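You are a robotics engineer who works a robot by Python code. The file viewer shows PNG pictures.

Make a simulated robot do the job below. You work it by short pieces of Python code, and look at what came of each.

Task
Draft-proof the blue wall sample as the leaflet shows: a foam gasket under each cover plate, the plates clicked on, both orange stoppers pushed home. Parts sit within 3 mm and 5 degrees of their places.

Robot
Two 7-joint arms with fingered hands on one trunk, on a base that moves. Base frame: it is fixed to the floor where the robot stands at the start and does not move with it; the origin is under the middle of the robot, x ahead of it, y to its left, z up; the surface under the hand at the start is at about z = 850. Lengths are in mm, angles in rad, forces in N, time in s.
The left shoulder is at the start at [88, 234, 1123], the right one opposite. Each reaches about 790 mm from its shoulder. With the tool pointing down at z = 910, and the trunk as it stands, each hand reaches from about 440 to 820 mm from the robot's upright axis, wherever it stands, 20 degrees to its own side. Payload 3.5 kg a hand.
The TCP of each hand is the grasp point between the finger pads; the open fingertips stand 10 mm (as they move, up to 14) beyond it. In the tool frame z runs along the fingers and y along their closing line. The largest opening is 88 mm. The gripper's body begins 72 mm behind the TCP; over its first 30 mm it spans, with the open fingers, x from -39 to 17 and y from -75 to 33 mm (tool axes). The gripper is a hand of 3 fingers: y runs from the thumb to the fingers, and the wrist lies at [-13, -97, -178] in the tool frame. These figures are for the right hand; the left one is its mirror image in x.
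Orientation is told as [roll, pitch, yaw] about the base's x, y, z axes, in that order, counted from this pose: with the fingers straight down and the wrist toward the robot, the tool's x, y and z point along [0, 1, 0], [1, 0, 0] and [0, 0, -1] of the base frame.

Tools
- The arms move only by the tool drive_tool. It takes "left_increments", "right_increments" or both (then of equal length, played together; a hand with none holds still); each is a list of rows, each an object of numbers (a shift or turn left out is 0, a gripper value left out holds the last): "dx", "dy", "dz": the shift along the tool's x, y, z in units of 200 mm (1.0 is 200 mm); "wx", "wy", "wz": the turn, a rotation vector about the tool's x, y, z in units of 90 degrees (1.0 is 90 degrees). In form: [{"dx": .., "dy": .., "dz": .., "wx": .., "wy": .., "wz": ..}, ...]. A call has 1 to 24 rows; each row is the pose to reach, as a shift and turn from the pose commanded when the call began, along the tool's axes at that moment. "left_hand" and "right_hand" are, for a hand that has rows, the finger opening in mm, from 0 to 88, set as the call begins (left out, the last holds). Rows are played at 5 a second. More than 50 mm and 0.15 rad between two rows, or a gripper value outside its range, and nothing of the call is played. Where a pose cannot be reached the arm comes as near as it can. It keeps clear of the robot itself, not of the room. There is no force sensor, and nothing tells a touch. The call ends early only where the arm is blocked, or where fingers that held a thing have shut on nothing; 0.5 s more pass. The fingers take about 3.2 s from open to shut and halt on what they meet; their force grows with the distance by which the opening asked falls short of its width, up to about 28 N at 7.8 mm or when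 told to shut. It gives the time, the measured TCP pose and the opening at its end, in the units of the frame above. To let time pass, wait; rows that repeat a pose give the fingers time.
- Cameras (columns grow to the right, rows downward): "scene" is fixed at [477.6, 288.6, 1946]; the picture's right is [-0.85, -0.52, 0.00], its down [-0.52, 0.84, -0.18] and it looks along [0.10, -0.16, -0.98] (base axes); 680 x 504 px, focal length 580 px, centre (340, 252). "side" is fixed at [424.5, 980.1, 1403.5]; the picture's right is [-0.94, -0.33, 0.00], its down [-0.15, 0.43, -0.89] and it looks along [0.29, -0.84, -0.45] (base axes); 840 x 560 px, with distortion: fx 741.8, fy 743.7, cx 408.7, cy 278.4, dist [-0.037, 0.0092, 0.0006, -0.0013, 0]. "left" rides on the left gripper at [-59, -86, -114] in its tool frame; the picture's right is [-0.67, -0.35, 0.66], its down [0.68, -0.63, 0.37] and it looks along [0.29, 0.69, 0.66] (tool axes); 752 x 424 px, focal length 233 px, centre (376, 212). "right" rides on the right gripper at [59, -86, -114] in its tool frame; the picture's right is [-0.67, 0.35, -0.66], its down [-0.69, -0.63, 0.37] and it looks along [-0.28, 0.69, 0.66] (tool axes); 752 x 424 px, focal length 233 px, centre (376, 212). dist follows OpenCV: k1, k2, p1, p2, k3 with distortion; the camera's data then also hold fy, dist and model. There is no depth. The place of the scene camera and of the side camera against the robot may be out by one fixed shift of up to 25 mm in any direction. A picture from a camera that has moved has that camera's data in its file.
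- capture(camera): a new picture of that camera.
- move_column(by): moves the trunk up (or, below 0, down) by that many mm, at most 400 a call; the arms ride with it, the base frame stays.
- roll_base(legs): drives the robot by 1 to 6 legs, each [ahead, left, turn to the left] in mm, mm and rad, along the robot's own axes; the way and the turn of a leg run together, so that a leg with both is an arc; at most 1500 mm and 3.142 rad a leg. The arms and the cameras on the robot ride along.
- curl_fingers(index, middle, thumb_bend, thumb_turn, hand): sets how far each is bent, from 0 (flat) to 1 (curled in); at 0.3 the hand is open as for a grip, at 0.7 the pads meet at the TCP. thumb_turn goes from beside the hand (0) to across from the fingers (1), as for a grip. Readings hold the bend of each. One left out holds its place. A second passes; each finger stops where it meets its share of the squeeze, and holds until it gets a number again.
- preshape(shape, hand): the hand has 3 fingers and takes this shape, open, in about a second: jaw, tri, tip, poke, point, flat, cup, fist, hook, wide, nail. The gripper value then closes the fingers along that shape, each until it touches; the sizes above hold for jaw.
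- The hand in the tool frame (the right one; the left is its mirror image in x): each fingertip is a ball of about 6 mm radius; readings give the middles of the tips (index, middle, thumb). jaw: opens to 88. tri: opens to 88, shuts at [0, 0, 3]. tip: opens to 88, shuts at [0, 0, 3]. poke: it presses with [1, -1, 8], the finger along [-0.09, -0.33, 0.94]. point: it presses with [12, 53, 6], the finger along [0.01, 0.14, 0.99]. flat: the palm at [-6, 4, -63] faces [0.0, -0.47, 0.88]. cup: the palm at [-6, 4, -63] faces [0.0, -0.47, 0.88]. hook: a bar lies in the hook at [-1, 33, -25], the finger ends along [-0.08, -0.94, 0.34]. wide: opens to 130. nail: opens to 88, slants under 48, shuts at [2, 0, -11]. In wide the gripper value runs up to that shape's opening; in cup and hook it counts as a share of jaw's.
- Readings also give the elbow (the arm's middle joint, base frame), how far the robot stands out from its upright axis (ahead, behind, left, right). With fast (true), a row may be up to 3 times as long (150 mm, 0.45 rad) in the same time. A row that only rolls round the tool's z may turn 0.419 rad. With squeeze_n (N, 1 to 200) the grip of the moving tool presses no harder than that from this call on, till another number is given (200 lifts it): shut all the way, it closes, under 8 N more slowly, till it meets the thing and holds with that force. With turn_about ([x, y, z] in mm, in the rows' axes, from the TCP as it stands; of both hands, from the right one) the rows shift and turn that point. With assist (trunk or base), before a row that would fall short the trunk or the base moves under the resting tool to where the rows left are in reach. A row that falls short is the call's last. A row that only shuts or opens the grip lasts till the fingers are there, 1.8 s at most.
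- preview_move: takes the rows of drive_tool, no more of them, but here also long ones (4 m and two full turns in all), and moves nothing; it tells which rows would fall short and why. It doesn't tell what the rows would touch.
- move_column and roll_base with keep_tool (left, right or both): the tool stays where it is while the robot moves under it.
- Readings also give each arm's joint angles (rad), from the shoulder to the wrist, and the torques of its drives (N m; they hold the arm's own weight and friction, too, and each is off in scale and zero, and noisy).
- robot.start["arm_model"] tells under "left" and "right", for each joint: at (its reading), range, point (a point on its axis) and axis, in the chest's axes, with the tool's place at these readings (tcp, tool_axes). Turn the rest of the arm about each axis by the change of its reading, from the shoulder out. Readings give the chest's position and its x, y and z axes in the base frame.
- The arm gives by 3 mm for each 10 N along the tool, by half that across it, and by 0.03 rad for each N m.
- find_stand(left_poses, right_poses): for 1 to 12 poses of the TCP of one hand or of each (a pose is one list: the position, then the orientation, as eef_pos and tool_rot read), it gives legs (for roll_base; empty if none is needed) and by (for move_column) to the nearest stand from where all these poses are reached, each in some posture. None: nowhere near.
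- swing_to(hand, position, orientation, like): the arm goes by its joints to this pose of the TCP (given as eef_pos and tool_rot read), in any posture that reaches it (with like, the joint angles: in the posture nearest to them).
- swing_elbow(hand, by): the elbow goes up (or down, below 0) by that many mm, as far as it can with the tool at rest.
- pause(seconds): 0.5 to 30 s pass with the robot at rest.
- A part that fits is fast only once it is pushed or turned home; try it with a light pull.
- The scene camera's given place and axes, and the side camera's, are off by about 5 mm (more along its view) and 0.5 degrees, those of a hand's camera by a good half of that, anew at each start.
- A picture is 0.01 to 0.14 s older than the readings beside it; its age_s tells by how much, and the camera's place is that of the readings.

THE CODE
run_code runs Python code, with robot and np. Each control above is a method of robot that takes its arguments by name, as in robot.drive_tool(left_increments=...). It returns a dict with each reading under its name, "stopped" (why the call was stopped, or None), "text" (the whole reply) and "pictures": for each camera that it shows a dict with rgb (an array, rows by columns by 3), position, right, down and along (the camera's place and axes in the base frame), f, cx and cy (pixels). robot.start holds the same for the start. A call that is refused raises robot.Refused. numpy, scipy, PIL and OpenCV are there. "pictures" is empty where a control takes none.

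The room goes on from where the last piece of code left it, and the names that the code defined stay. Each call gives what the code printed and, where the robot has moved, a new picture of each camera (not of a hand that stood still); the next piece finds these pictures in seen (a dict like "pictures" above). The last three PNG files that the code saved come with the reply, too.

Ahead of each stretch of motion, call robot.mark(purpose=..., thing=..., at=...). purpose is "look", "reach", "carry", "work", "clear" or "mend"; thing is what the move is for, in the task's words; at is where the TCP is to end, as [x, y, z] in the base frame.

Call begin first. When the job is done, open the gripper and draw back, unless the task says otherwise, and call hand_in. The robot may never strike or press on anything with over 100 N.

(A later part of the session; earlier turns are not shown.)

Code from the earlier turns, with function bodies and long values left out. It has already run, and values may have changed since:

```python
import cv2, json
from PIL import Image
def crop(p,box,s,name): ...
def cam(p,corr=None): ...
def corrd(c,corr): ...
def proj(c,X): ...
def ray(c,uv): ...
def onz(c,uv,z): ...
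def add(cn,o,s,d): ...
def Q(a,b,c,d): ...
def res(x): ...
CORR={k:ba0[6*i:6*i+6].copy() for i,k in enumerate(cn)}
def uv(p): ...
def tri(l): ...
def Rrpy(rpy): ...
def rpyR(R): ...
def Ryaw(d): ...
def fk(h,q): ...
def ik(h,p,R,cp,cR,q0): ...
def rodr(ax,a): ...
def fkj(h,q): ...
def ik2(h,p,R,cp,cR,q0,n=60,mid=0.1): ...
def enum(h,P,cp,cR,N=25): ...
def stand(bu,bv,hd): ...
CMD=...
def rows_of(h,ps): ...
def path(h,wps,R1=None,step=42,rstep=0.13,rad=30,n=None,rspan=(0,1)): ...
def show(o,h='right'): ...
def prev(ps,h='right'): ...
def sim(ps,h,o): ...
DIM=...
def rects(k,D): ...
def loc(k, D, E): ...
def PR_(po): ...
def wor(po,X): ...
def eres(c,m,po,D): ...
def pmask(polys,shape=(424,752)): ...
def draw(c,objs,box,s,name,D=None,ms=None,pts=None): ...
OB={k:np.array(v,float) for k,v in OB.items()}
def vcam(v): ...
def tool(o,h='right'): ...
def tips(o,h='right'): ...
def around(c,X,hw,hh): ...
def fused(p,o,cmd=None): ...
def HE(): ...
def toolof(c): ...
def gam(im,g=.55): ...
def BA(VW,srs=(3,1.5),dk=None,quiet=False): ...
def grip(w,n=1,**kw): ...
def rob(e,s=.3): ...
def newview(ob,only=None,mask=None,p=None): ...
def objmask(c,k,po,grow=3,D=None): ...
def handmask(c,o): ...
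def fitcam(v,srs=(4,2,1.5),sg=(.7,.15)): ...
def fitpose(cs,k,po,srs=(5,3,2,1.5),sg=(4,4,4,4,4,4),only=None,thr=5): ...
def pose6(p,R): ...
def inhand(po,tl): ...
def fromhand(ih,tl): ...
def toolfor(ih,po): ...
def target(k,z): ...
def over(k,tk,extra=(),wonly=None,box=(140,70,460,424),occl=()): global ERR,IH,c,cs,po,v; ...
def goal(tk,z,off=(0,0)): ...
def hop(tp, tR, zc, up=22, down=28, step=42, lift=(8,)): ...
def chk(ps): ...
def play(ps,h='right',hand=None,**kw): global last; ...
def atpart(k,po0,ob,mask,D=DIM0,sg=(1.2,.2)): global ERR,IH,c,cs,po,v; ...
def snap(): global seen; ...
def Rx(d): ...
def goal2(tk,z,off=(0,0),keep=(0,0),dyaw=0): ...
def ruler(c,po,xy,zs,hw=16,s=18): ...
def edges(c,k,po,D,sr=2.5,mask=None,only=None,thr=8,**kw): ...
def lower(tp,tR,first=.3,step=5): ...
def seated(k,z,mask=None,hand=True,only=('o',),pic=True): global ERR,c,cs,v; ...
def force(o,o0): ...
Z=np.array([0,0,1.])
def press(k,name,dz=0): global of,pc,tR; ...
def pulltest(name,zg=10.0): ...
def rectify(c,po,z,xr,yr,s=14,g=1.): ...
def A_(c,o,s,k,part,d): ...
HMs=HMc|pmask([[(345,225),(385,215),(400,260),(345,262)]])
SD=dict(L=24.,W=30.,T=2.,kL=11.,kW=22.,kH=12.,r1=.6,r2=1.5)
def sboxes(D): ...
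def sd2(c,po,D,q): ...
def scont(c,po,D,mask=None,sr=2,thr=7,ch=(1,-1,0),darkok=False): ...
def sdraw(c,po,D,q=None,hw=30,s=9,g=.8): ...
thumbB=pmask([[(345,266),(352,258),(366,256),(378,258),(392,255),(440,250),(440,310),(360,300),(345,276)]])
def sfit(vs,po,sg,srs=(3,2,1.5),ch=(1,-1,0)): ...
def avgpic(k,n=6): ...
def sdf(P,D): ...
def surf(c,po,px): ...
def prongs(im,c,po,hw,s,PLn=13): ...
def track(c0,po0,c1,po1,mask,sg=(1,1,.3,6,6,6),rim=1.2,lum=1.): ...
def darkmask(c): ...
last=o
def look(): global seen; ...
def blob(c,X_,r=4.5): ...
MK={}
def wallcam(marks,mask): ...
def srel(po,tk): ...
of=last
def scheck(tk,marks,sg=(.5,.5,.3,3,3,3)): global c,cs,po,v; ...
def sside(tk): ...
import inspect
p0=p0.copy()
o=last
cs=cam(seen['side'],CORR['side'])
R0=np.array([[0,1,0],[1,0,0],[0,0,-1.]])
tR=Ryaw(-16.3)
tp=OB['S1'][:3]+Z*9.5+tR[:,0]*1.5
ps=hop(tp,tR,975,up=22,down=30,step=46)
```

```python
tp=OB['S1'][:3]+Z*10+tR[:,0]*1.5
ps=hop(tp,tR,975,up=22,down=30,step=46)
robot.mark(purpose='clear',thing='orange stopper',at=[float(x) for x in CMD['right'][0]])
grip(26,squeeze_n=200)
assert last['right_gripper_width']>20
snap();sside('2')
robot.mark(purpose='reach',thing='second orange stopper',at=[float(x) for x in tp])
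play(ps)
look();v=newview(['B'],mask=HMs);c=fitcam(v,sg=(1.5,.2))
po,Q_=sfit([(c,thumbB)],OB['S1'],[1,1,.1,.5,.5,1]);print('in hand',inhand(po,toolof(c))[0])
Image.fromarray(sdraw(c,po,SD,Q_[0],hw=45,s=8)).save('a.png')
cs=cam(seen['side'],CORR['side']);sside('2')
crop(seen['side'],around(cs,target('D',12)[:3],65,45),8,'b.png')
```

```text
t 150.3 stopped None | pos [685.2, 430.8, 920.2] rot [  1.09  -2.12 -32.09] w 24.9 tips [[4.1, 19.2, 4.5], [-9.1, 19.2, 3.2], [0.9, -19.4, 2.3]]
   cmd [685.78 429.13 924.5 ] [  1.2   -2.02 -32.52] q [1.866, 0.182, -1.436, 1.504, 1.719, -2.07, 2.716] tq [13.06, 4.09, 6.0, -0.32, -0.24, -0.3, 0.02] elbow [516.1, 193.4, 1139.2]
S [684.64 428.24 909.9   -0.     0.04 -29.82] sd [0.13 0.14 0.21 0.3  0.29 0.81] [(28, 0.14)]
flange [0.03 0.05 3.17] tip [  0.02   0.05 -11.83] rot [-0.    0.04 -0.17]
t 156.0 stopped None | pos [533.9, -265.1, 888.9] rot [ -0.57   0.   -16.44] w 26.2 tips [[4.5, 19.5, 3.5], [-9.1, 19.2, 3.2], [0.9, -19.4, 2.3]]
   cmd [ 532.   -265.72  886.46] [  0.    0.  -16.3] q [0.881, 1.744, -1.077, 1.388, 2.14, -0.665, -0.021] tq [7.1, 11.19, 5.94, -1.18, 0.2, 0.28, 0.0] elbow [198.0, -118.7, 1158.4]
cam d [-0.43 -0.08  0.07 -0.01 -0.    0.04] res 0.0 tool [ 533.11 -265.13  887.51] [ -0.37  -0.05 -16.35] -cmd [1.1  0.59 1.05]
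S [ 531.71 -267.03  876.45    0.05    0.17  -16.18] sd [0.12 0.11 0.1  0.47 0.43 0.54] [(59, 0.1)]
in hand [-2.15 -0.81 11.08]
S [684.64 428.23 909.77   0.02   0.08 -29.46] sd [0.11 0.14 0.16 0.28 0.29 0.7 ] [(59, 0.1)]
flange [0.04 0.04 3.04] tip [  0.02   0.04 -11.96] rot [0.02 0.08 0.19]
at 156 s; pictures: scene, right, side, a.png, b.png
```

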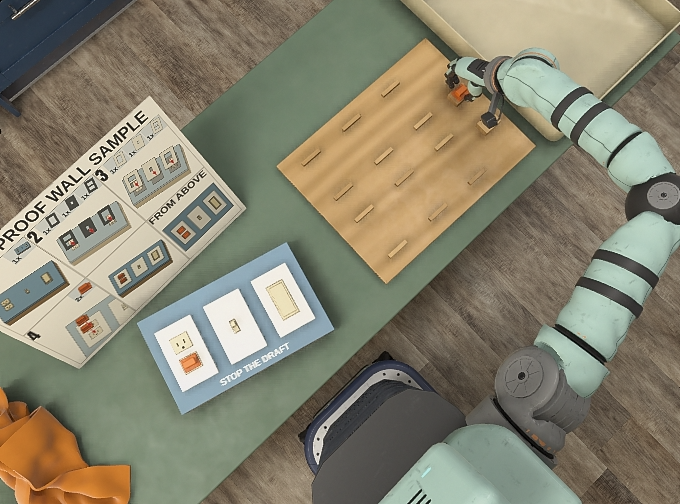

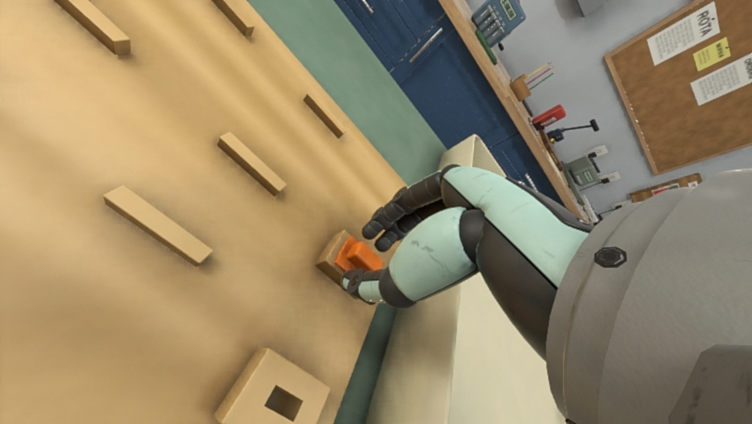

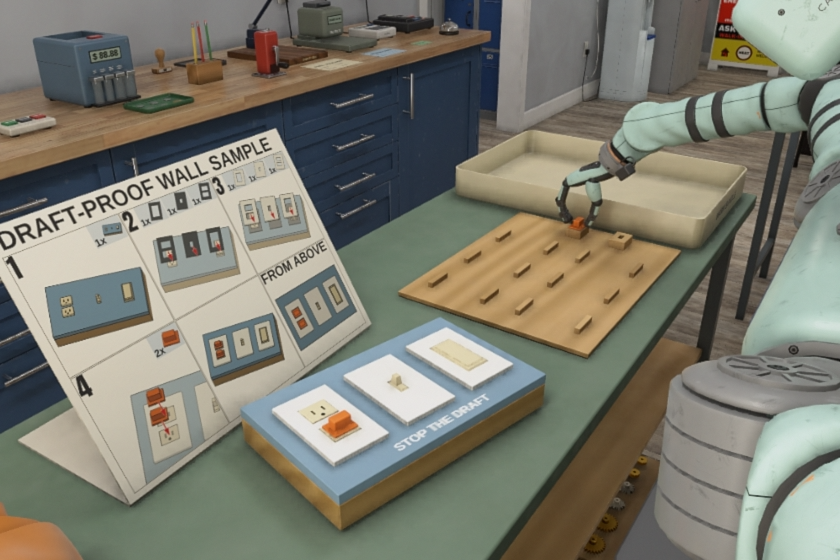

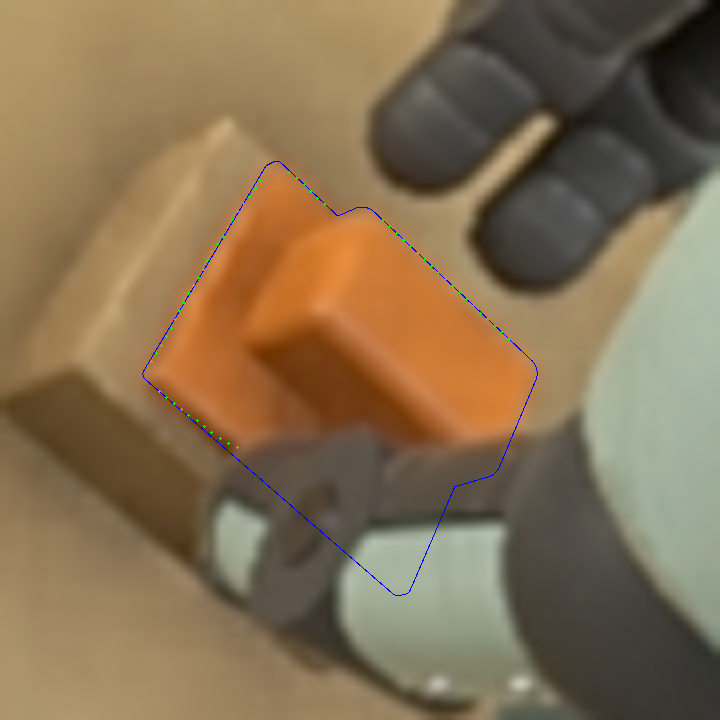

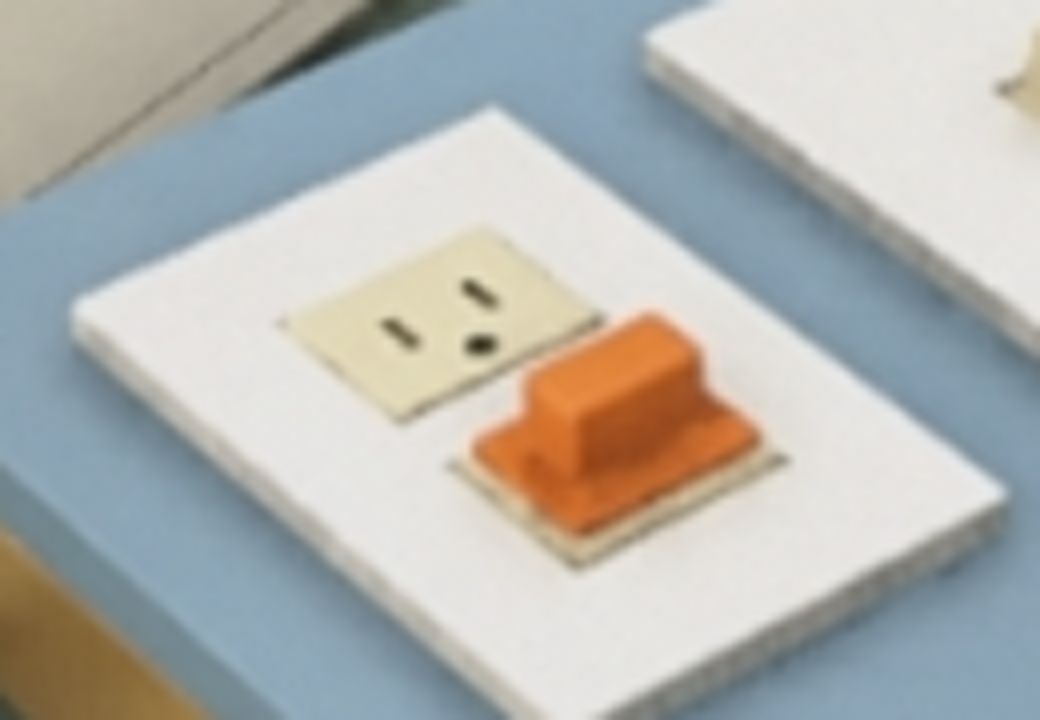

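```python
print(SD, OB['B'], DIM.get('B'))
print(MK)
crop(gam(c['rgb'],.9),(305,220,395,300),12,'a.png')
crop(gam(c['rgb'],.9),(205,335,345,424),8,'b.png')
crop(gam(seen['side']['rgb'],.9),(310,400,370,450),18,'c.png')
```

```text
{'L': 24.0, 'W': 30.0, 'T': 2.0, 'kL': 12.0, 'kW': 22.4, 'kH': 12.0, 'r1': 0.6, 'r2': 1.5} [ 557.25 -107.89  858.42    0.01    0.    -16.33] None
{'2L': array([687.8 , 433.55, 906.93]), '2R': array([681.47, 422.51, 906.9 ]), '2G': array([676.72, 432.45, 906.96]), '1L': array([721.66, 414.38, 907.  ]), '1R': array([715.58, 403.34, 907.08]), '1G': array([710.74, 413.09, 907.04])}
at 156 s; pictures: a.png, b.png, c.png
```

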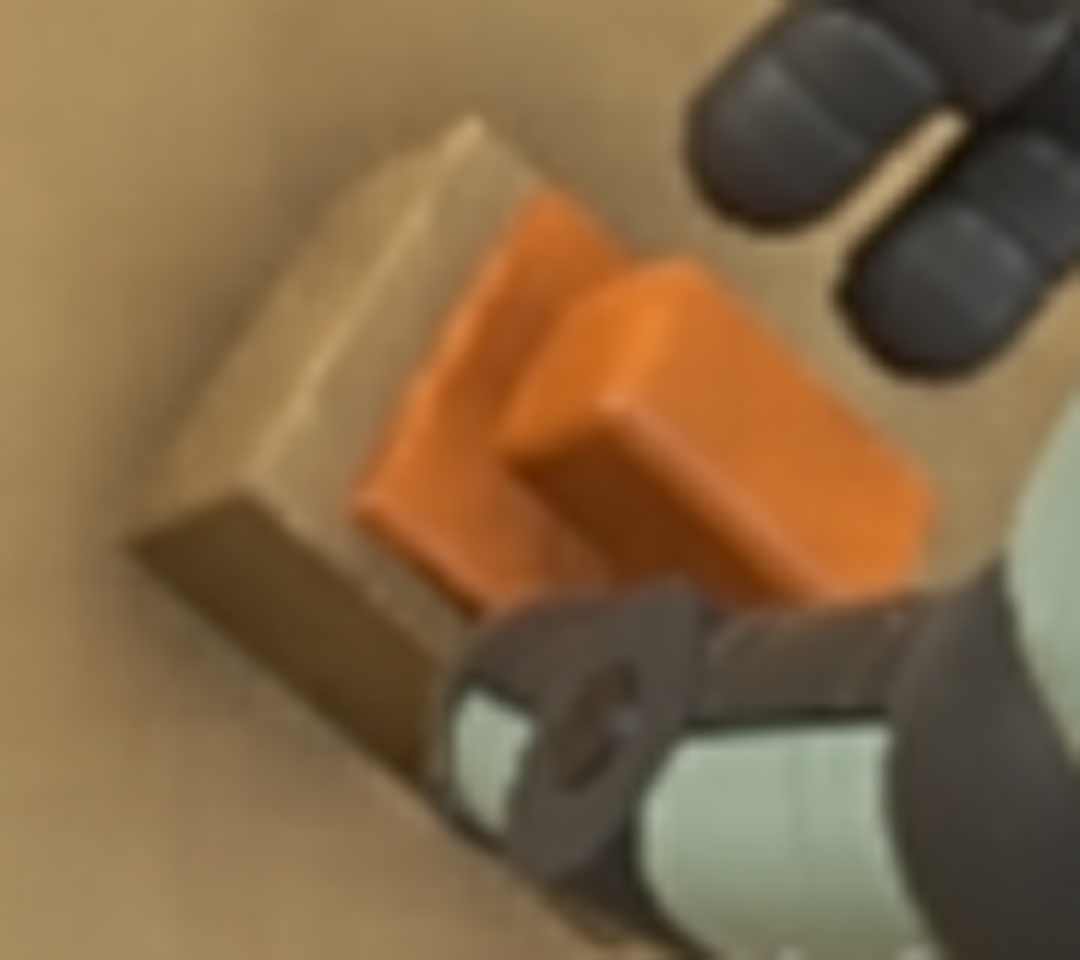

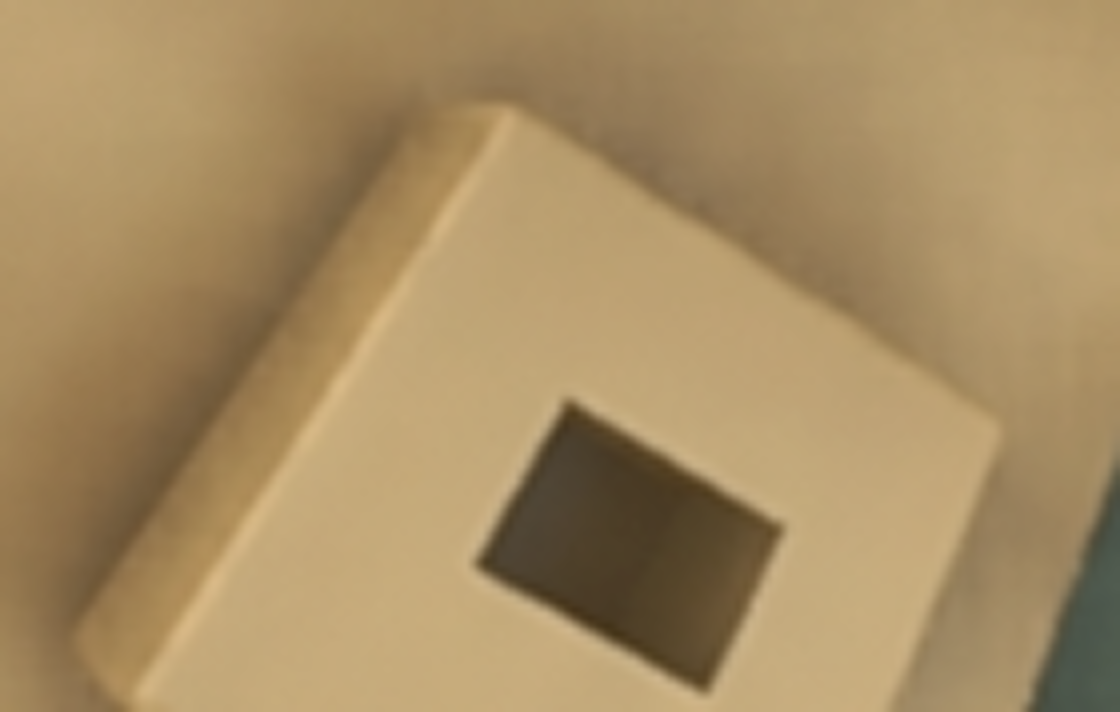

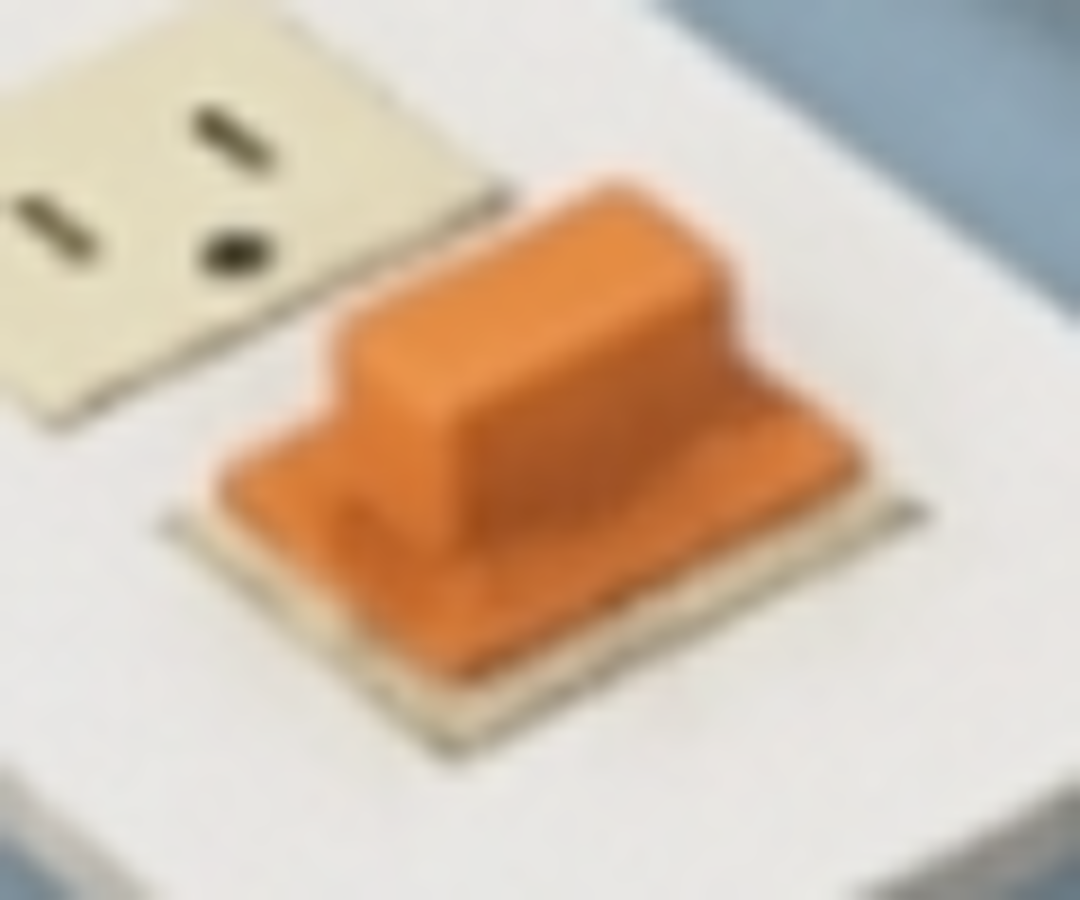

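```python
OB['S1']=po.copy()
pc,Rc_=CMD['right']
tp=pc-Z*0.9-Rc_[:,0]*0.3-Rc_[:,1]*0.2
robot.mark(purpose='reach',thing='second orange stopper',at=[float(x) for x in tp])
play([(tp,Rc_)]*5,hand=0,squeeze_n=10)
look();v=newview(['B'],mask=HMs);c=fitcam(v,sg=(1.5,.2))
po,Q_=sfit([(c,thumbB)],OB['S1'],[.4,.4,.1,.5,.5,1]);IH=inhand(po,toolof(c));print('in hand',IH)
cB,poB=c,po.copy()
Image.fromarray(sdraw(c,po,SD,Q_[0],hw=45,s=8)).save('a.png')
```

```text
t 158.2 stopped None | pos [534.2, -265.3, 888.7] rot [ -0.46  -0.11 -16.44] w 7.3 tips [[4.7, 8.0, 2.7], [-9.3, 7.5, 2.9], [0.2, -11.5, 2.7]]
   cmd [ 531.73 -265.95  885.56] [  0.    0.  -16.3] q [0.88, 1.742, -1.075, 1.384, 2.142, -0.663, -0.023] tq [6.44, 9.81, 4.5, -1.15, 0.03, -0.25, 0.05] elbow [194.7, -118.2, 1155.6]
cam d [-0.34 -0.32  0.04 -0.03 -0.02  0.05] res 0.06 tool [ 533.46 -265.27  887.33] [ -0.34  -0.14 -16.35] -cmd [1.74 0.68 1.77]
S [ 531.58 -266.39  876.44   -0.23    0.27  -16.2 ] sd [0.12 0.11 0.1  0.47 0.45 0.55] [(59, 0.2)]
in hand (array([-1.54, -1.52, 10.89]), array([[ 0.  ,  1.  , -0.  ],
       [ 1.  , -0.  ,  0.01],
       [ 0.01, -0.  , -1.  ]]))
at 158 s; pictures: scene, right, side, a.png
```

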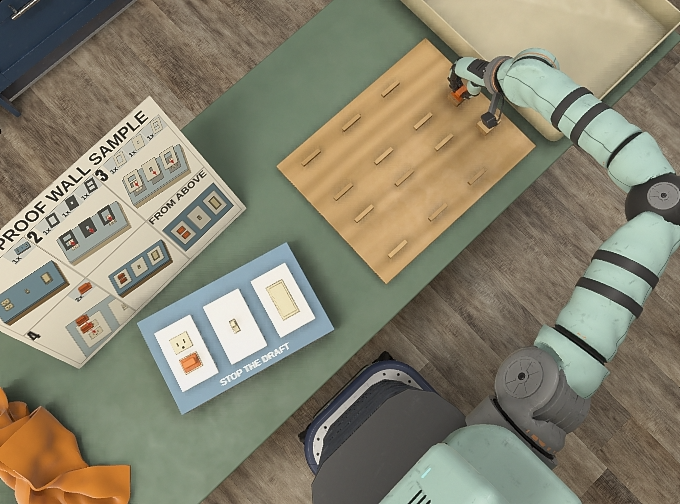

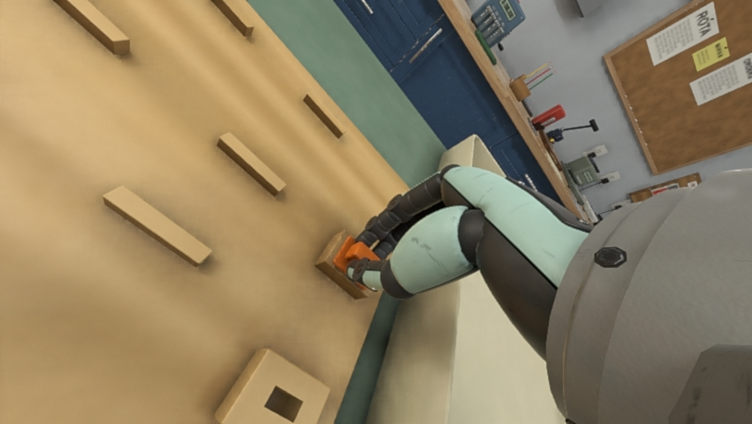

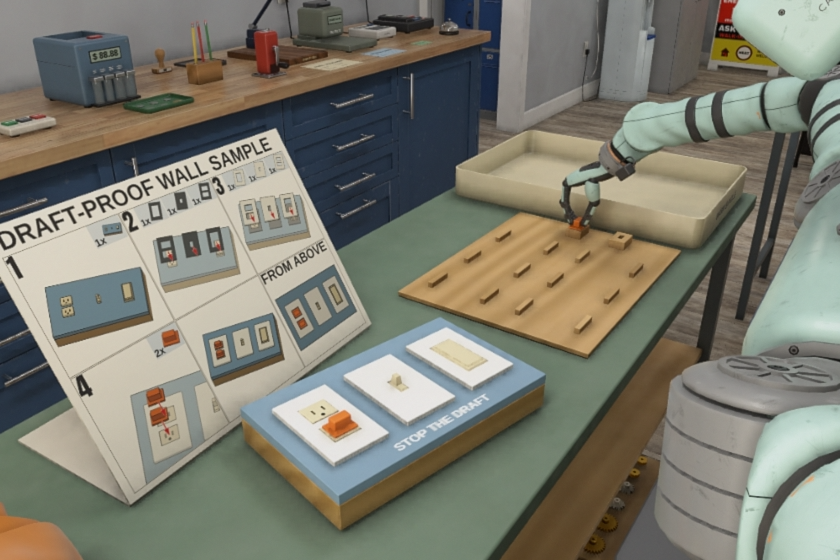

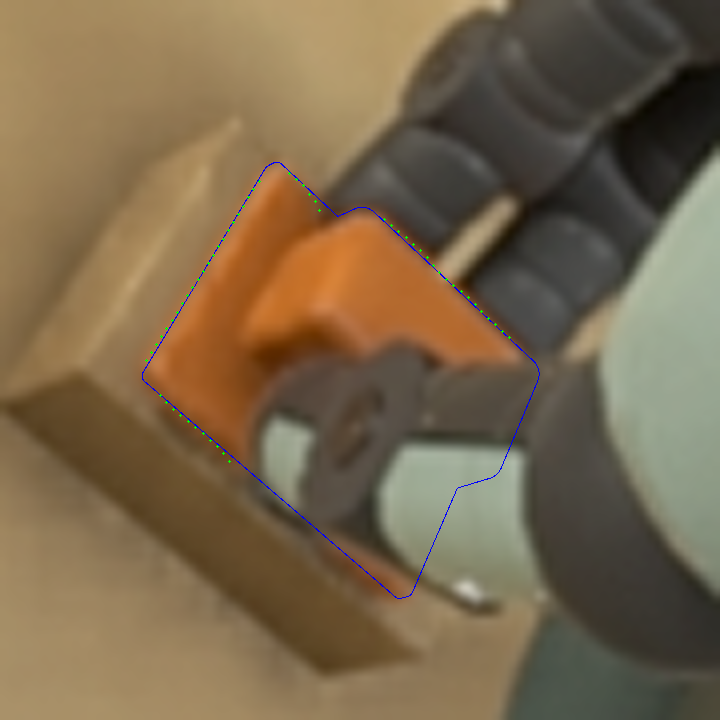

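```python
pc,Rc_=CMD['right'];pc=pc+np.array([.9,.4,0])
robot.mark(purpose='carry',thing='second orange stopper',at=[float(x) for x in pc+Z*30])
play([(pc+Z*z,Rc_) for z in(4,9,15,22,30)])
look();v=newview(['B'],mask=HMs);c=fitcam(v,sg=(1.5,.2))
pt=track(cB,poB,c,fromhand(IH,toolof(c)),thumbB);IH1=inhand(pt,toolof(c));print(IH1,IH)
Image.fromarray(np.hstack([prongs(sdraw(c,pt,SD,None,hw=40,s=8),c,pt,40,8),sdraw(cB,poB,SD,None,hw=40,s=8)])).save('a.png')
```

```text
t 159.6 stopped None | pos [534.6, -266.3, 915.4] rot [ -0.46  -0.11 -16.44] w 7.5 tips [[4.7, 8.0, 2.7], [-9.2, 7.6, 2.8], [0.7, -12.0, 3.0]]
   cmd [ 532.63 -265.55  915.56] [  0.    0.  -16.3] q [0.915, 1.778, -1.049, 1.396, 2.162, -0.742, 0.01] tq [6.88, 10.51, 5.93, -1.62, 0.23, 0.23, 0.01] elbow [190.2, -113.6, 1170.1]
cam d [ 0.2  -0.44 -0.03 -0.04 -0.04  0.05] res 0.01 tool [ 534.26 -266.01  916.25] [ -0.34  -0.16 -16.33] -cmd [ 1.63 -0.46  0.69]
track [ 532.33 -267.13  905.29    0.31    0.14  -17.35    0.9     0.84] sd [0.2  0.19 0.27 0.67 0.7  0.44] 15.2
(array([-1.55, -1.57, 10.97]), array([[-0.02,  1.  , -0.01],
       [ 1.  ,  0.02,  0.01],
       [ 0.01, -0.01, -1.  ]])) (array([-1.54, -1.52, 10.89]), array([[ 0.  ,  1.  , -0.  ],
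       [ 1.  , -0.  ,  0.01],
       [ 0.01, -0.  , -1.  ]]))
at 160 s; pictures: scene, right, side, a.png
```

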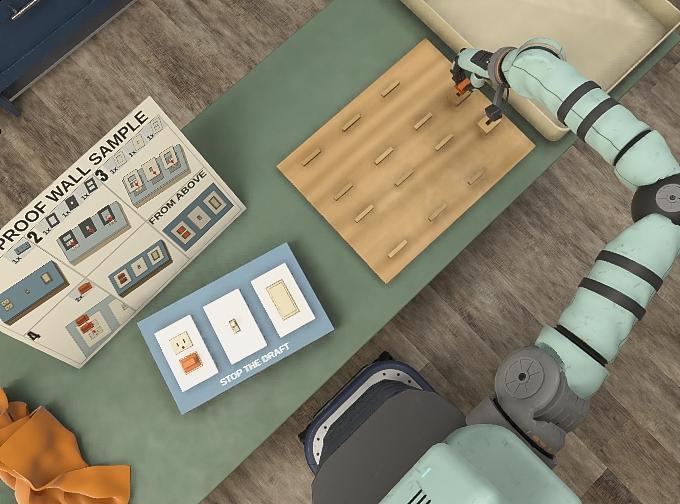

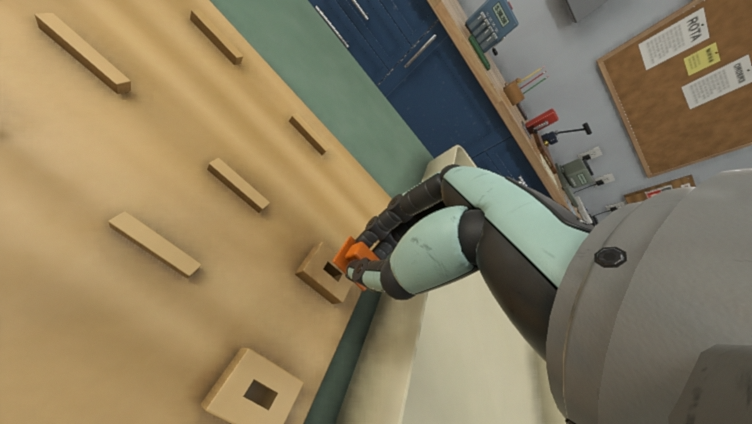

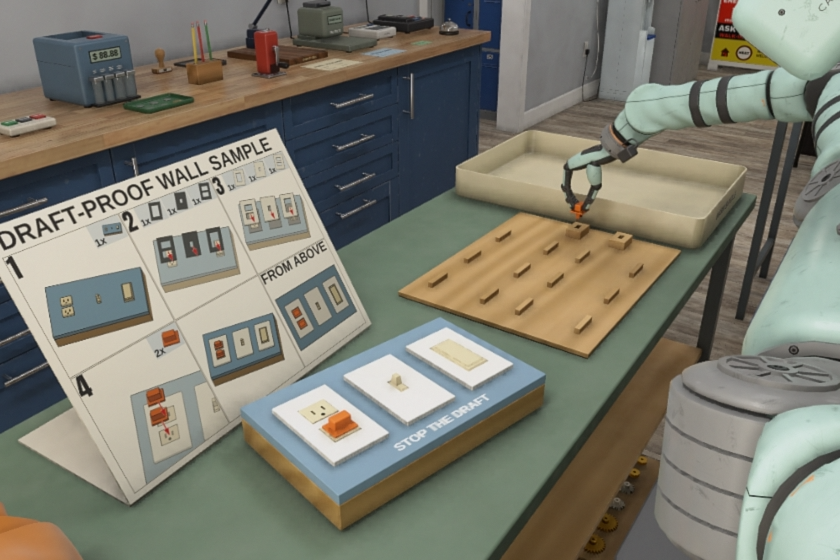

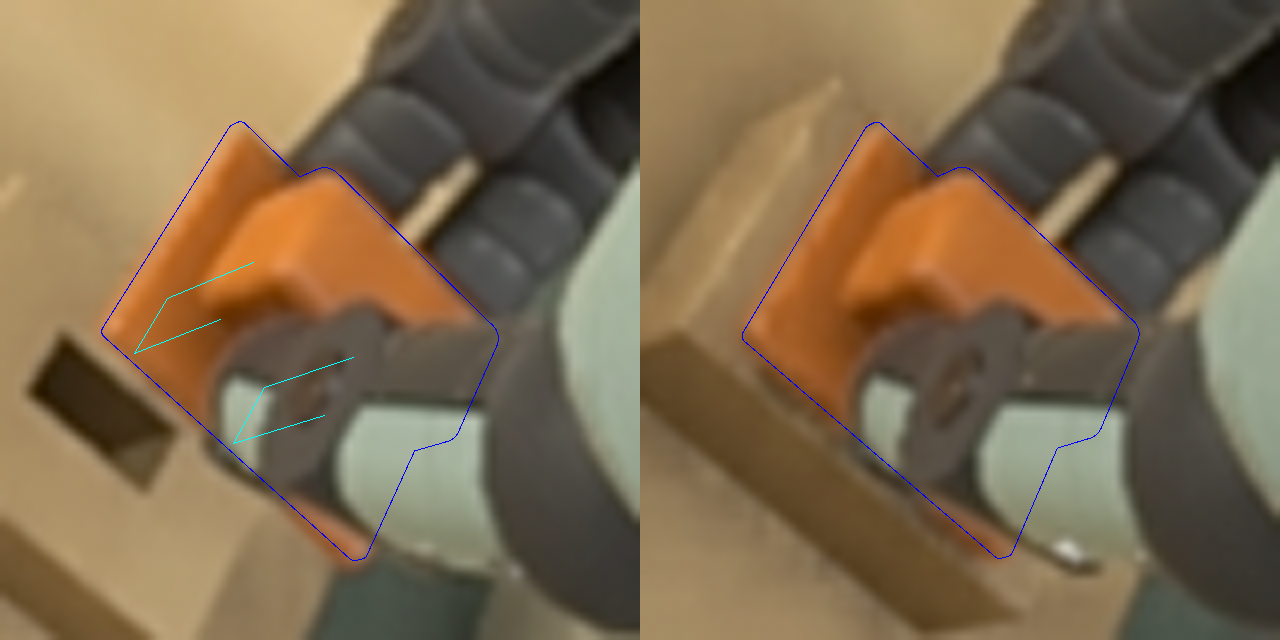

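```python
IH=IH1;REF=(c,pt);ERR=(np.array([0,.5,-2.8]),np.eye(3))
tp,tR=goal2('1',30);print(tp,np.degrees(rpyR(tR)))
for st in(46,48,49.5):
    try:ps=hop(tp,tR,978,up=5,down=18,step=st);break
    except Exception as e:print(e)
for p,R in ps[:3]+ps[-7:]:print(p,np.degrees(rpyR(R)))
chk(ps)
robot.mark(purpose='carry',thing='second orange stopper',at=[float(x) for x in tp])
of=play(ps)
scheck('1',[])
```

```text
[720.61 409.17 941.5 ] [ -0.65  -0.3  -28.62]
[ 532.68 -265.35  923.48] [  0.    0.  -16.3]
[ 533.35 -262.96  940.07] [ -0.04  -0.01 -16.95]
[ 536.84 -250.42  961.81] [ -0.07  -0.02 -17.6 ]
[691.36 304.18 978.  ] [ -0.52  -0.22 -26.03]
[701.99 342.34 977.99] [ -0.55  -0.24 -26.68]
[710.75 373.78 976.52] [ -0.58  -0.26 -27.32]
[717.5  397.99 971.36] [ -0.62  -0.28 -27.97]
[720.61 409.17 958.33] [ -0.65  -0.3  -28.62]
[720.61 409.17 946.45] [ -0.65  -0.3  -28.62]
[720.61 409.17 941.5 ] [ -0.65  -0.3  -28.62]
22 every row is in reach
t 164.9 stopped None | pos [719.7, 410.1, 937.8] rot [ -1.09  -0.46 -28.36] w 5.4 tips [[4.8, 7.4, 3.6], [-9.2, 7.6, 2.8], [0.3, -12.2, 3.3]]
   cmd [720.61 409.17 941.5 ] [ -0.65  -0.3  -28.62] q [1.843, 0.222, -1.37, 1.4, 1.67, -2.007, 2.447] tq [13.68, 4.38, 5.93, -0.29, -0.21, -0.27, 0.0] elbow [517.0, 179.4, 1139.3]
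cam d [-0.16  0.17  0.87 -0.05 -0.01  0.05] res 0.16 tool [720.41 409.1  938.6 ] [ -0.9   -0.4  -28.39] -cmd [-0.2  -0.07 -2.9 ]
mark res before []
mark res [] tool [720.32 409.14 938.74] -cmd [-0.29 -0.03 -2.75]
track [717.7  407.92 927.84  -1.94   0.09 -31.24   1.08   0.79] sd [0.14 0.19 0.25 0.62 0.56 0.4 ] 34.9
flange [-0.19 -1.25 21.1 ] tip [-0.22 -1.76  6.11] rot [-1.94  0.09 -1.59]
in hand [-2.15 -1.8  10.93] [-1.55 -1.57 10.97]
at 165 s; pictures: scene, right, side, a.png
```

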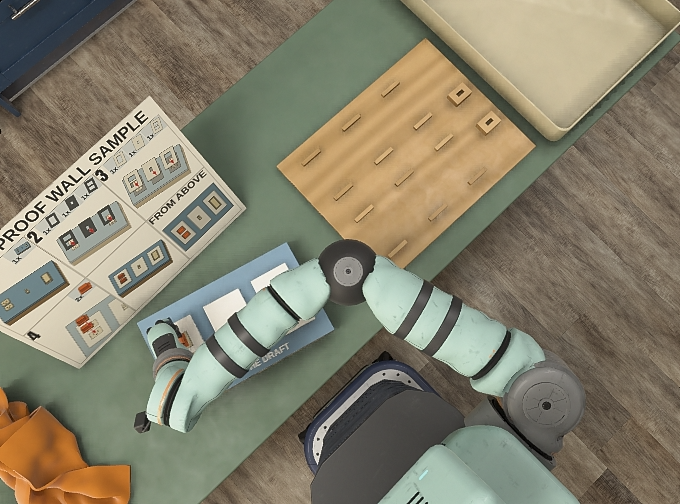

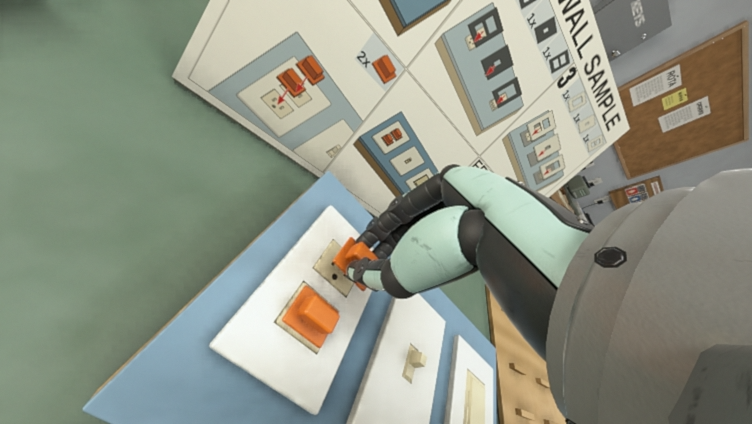

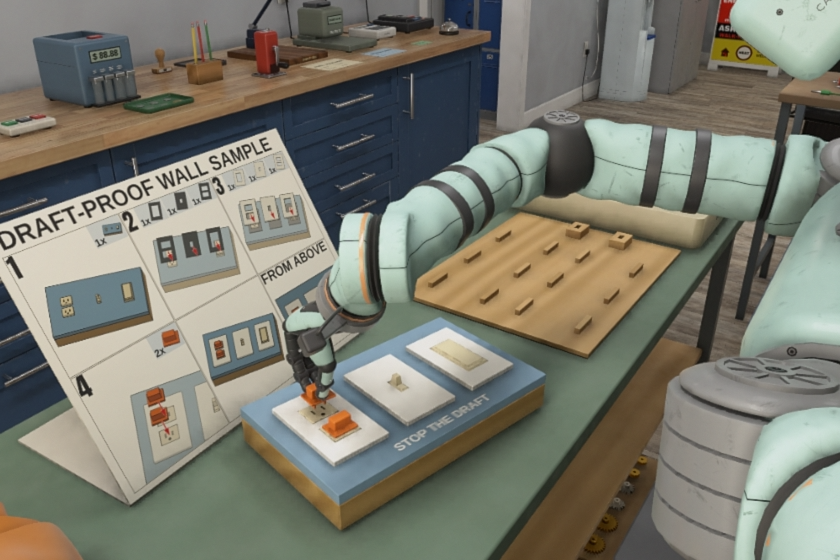

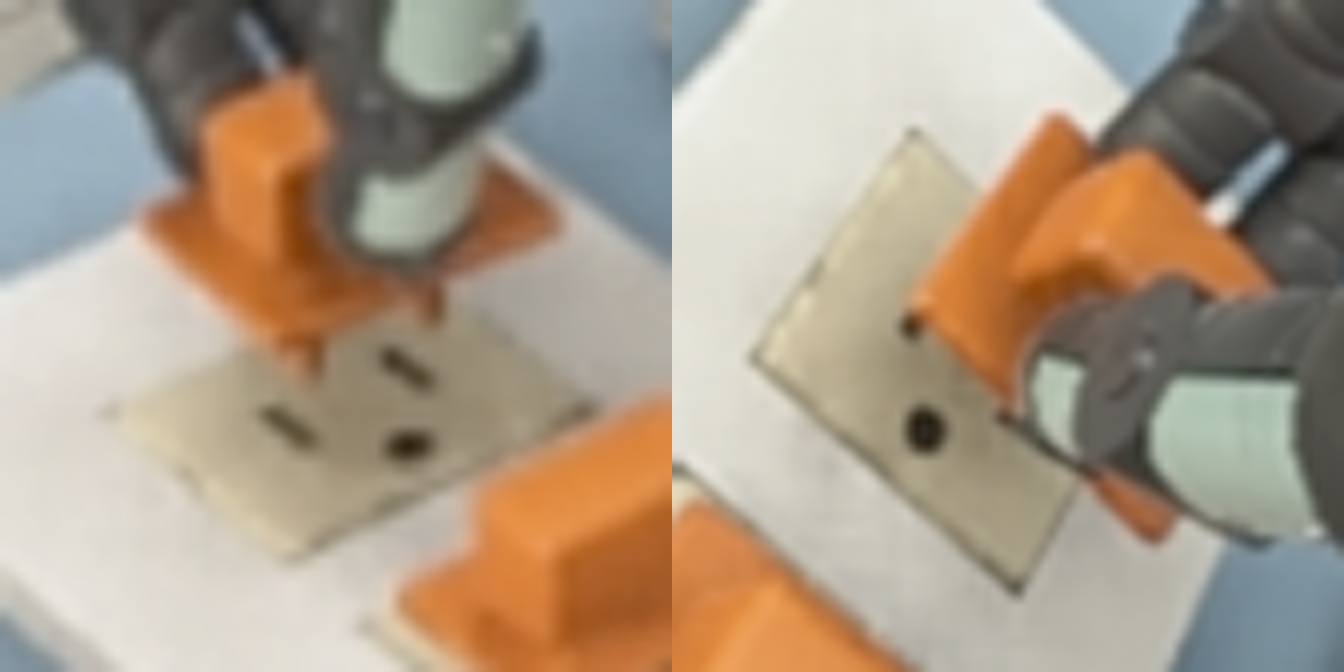

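```python
scheck('1',[('1G',4)],sg=(.8,.8,.3,4,4,4))
p2,Q2=sfit([(c,HMs),(cs,darkmask(cs))],target('2',11.5),[1,1,3,2,2,2]);srel(p2,'2')
p2b,_=sfit([(c,HMs)],target('2',11.5),[.1,.1,3,.3,.3,2]);srel(p2b,'2')
p3,Q3=sfit([(c,thumbB),(cs,darkmask(cs))],po,[1,1,1,3,3,3]);srel(p3,'1')
Image.fromarray(np.hstack([sdraw(c,p2,SD,Q2[0],hw=42,s=8),sdraw(cs,p2,SD,Q2[1],hw=28,s=12)])).save('a.png')
Image.fromarray(np.hstack([prongs(sdraw(c,po,SD,None,hw=42,s=8),c,po,42,8),prongs(sdraw(cs,po,SD,None,hw=28,s=12),cs,po,28,12)])).save('b.png')
crop(gam(c['rgb'],1.),(265,272,350,362),12,'c.png')
```

```text
cam d [-0.16  0.15  0.88 -0.05 -0.01  0.05] res 0.16 tool [720.43 409.09 938.59] [ -0.9   -0.41 -28.4 ] -cmd [-0.18 -0.08 -2.9 ]
mark res before [array([-0.42,  0.57])]
mark res [array([-0.05,  0.02])] tool [719.97 409.43 938.68] -cmd [-0.64  0.26 -2.81]
track [717.34 408.18 927.77  -2.19   0.07 -31.35   1.08   0.76] sd [0.15 0.21 0.27 0.62 0.58 0.41] 35.1
flange [-0.63 -1.21 21.03] tip [-0.66 -1.78  6.04] rot [-2.19  0.07 -1.71]
in hand [-2.18 -1.8  10.94] [-1.55 -1.57 10.97]
S [684.77 427.83 909.44   0.02   0.37 -29.71] sd [0.05 0.1  0.16 0.52 0.55 0.32] [(97, 0.08), (60, 0.1)]
flange [ 0.35 -0.24  2.7 ] tip [  0.25  -0.24 -12.3 ] rot [ 0.02  0.37 -0.06]
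S [684.69 428.13 910.12   0.07   0.09 -29.66] sd [0.05 0.09 0.22 0.28 0.28 0.28] [(98, 0.1)]
flange [ 0.12 -0.02  3.38] tip [  0.1    0.   -11.62] rot [ 0.07  0.09 -0.01]
S [717.28 408.01 927.43  -4.11   0.05 -33.29] sd [0.22 0.29 0.38 1.19 0.96 0.72] [(58, 0.09), (34, 0.3)]
flange [-0.59 -1.39 20.69] tip [-0.67 -2.46  5.73] rot [-4.11  0.05 -3.64]
at 165 s; pictures: a.png, b.png, c.png
```

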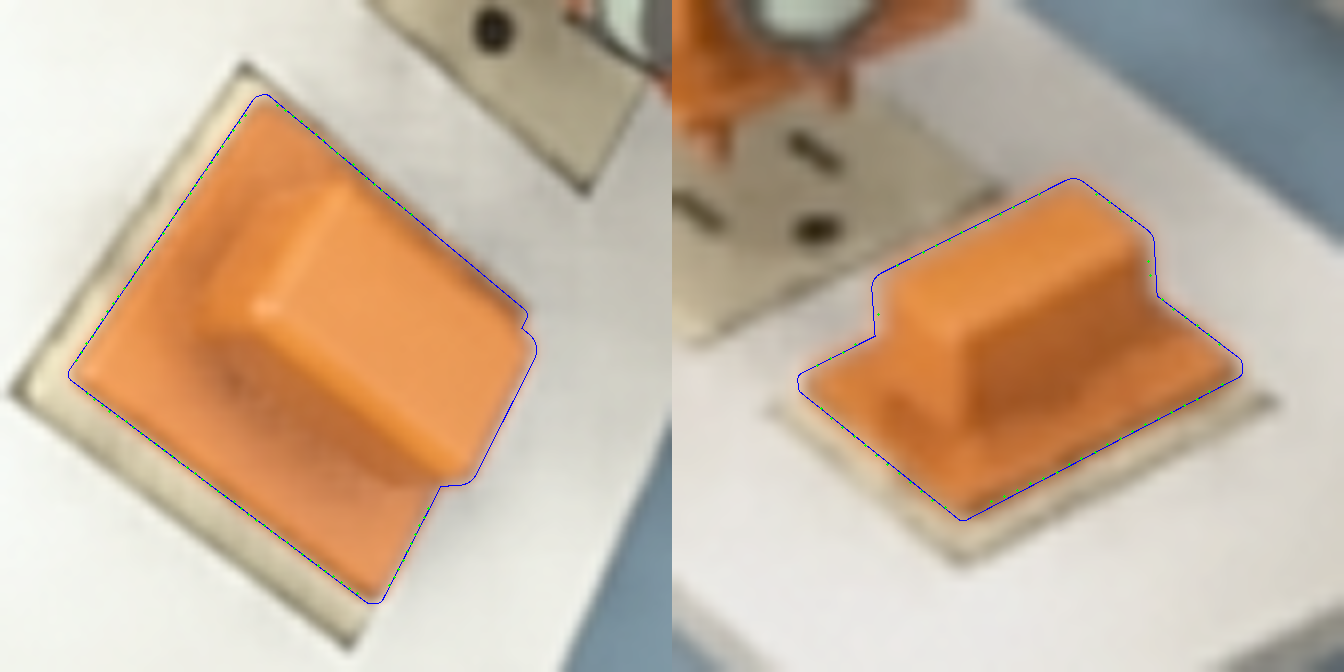

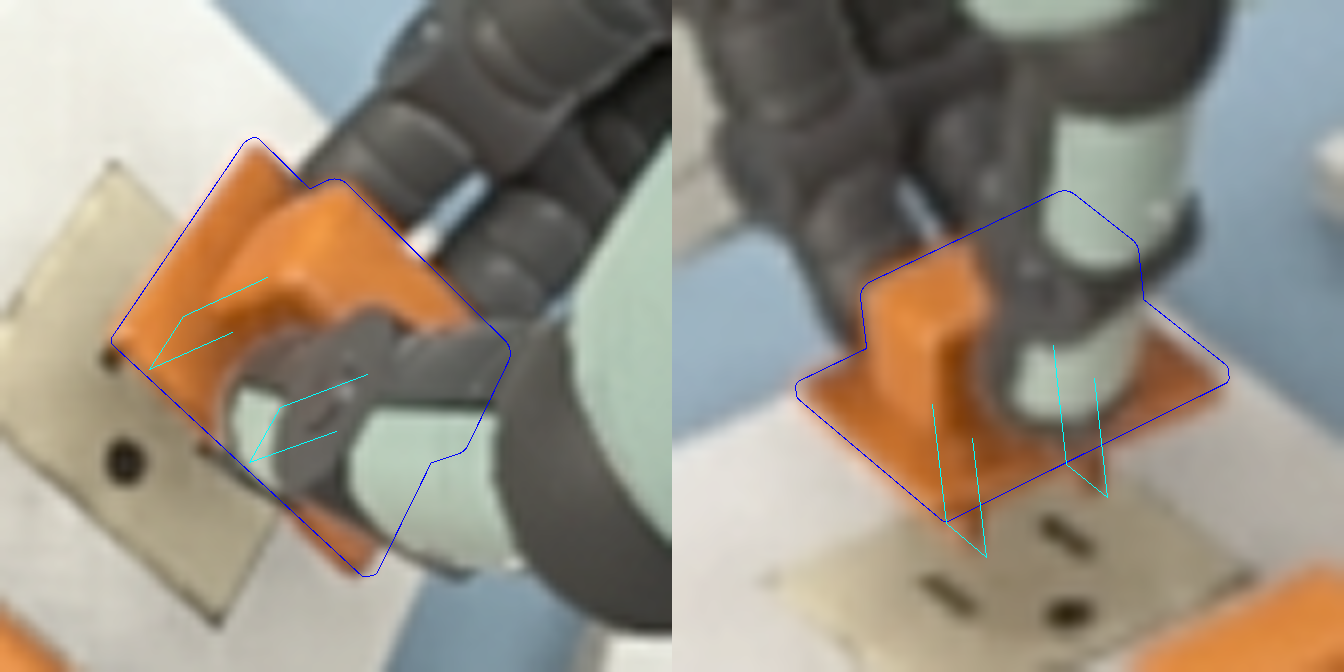

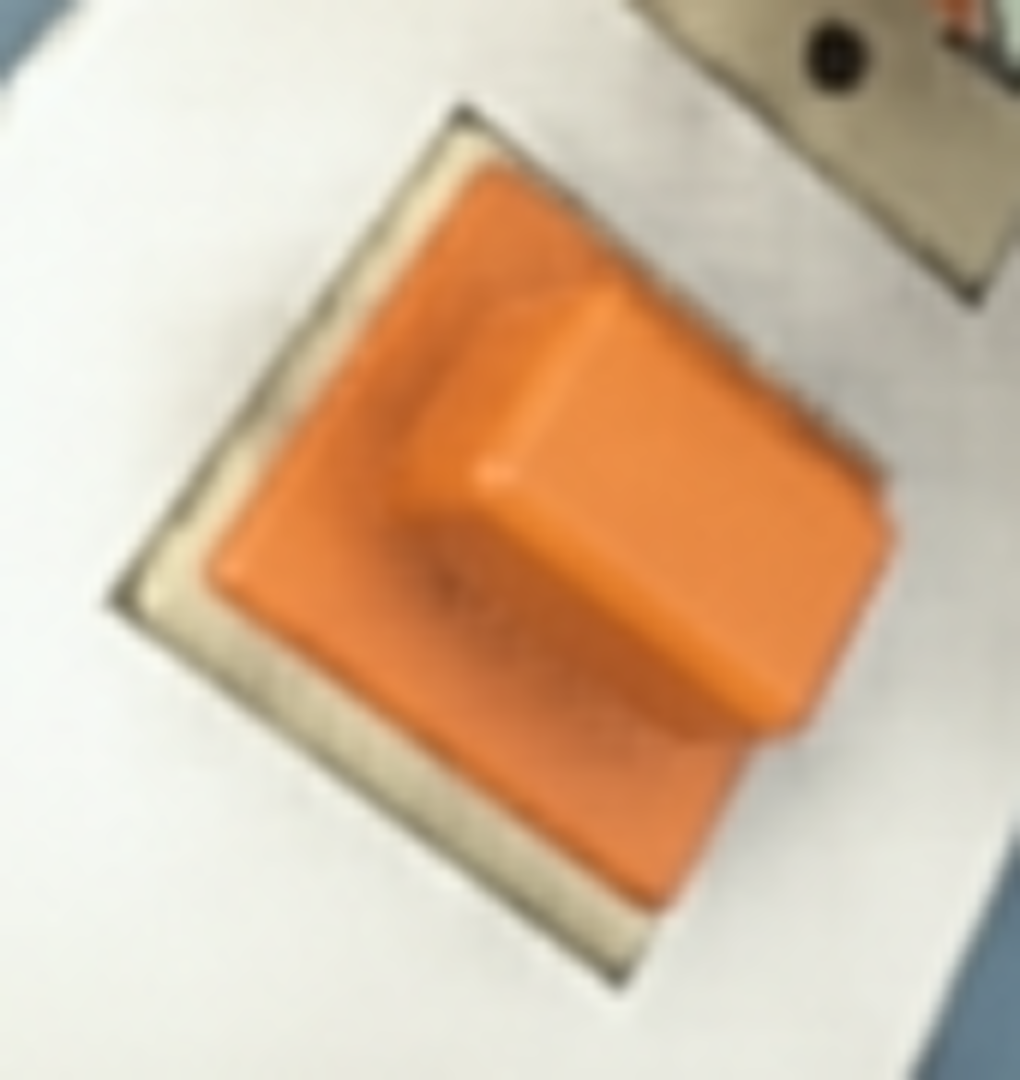

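```python
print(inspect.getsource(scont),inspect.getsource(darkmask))
sides=[robot.capture(camera='side')['pictures']['side'] for i in range(5)];ps_=dict(sides[-1]);ps_['rgb']=np.mean([s['rgb'] for s in sides],0).round().astype(np.uint8);cs=cam(ps_,CORR['side'])
b=around(c,wor(po,[0,0,3]),42,42);bs=around(cs,wor(po,[0,0,3]),28,28)
def pm(shape,b,s,polys):
    m=np.zeros(shape[:2],np.uint8)
    for P in polys:cv2.fillPoly(m,[np.round(np.array(P)/s+b[:2]-.5).astype(np.int32)],1)
    return m.astype(bool)
mh=pm(c['rgb'].shape,b,8,[[(195,430),(225,370),(290,310),(400,295),(480,305),(520,290),(672,300),(672,672),(400,600),(375,545),(320,505),(285,510),(230,490)],[(90,345),(120,335),(125,365),(100,380)]])
ms_=pm(cs['rgb'].shape,bs,12,[[(290,230),(330,100),(520,100),(520,280),(480,330),(450,410),(400,435),(335,425),(305,380),(310,300)],[(385,465),(440,440),(445,500),(390,505)],[(270,520),(325,490),(325,570),(280,570)]])
for sg in([1,1,1,3,3,3],[1,1,.3,1.5,1.5,3]):
    p3,Q3=sfit([(c,mh),(cs,ms_)],po,sg);srel(p3,'1')
Image.fromarray(np.hstack([prongs(sdraw(c,p3,SD,Q3[0],hw=42,s=8),c,p3,42,8),prongs(sdraw(cs,p3,SD,Q3[1],hw=28,s=12),cs,p3,28,12)])).save('b.png')
crop(gam(cs['rgb'],.8),(298,378,342,428),20,'a.png')
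```

```text
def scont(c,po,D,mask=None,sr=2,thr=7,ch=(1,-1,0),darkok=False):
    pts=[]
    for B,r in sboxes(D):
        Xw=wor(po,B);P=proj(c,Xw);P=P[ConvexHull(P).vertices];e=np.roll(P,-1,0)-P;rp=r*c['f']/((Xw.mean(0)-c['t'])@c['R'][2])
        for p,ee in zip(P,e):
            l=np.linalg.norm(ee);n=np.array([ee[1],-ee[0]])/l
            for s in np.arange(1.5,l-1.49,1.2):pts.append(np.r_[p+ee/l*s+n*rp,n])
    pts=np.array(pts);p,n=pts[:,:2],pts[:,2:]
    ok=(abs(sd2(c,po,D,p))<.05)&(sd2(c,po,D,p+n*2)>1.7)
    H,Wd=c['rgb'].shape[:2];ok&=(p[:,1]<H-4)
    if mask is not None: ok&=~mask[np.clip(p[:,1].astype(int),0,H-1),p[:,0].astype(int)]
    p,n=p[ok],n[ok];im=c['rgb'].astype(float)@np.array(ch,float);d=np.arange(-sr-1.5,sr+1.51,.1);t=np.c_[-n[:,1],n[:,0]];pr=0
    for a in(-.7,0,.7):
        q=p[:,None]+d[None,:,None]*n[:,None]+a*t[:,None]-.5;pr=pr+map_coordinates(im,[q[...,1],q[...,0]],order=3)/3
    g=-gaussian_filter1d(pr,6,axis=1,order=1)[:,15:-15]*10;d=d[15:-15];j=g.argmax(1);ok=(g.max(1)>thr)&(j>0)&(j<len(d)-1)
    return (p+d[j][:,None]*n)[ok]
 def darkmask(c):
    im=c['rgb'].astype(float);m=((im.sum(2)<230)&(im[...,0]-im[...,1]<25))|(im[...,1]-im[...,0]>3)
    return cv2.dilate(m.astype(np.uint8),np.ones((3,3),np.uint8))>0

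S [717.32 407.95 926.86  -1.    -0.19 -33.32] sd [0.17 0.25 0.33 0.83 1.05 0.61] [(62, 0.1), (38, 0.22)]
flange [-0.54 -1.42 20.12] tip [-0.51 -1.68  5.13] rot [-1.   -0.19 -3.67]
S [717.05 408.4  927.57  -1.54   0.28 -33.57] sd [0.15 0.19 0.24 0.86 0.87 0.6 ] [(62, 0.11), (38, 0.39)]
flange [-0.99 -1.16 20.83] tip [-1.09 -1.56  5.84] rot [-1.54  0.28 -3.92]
at 165 s; pictures: b.png, a.png
```

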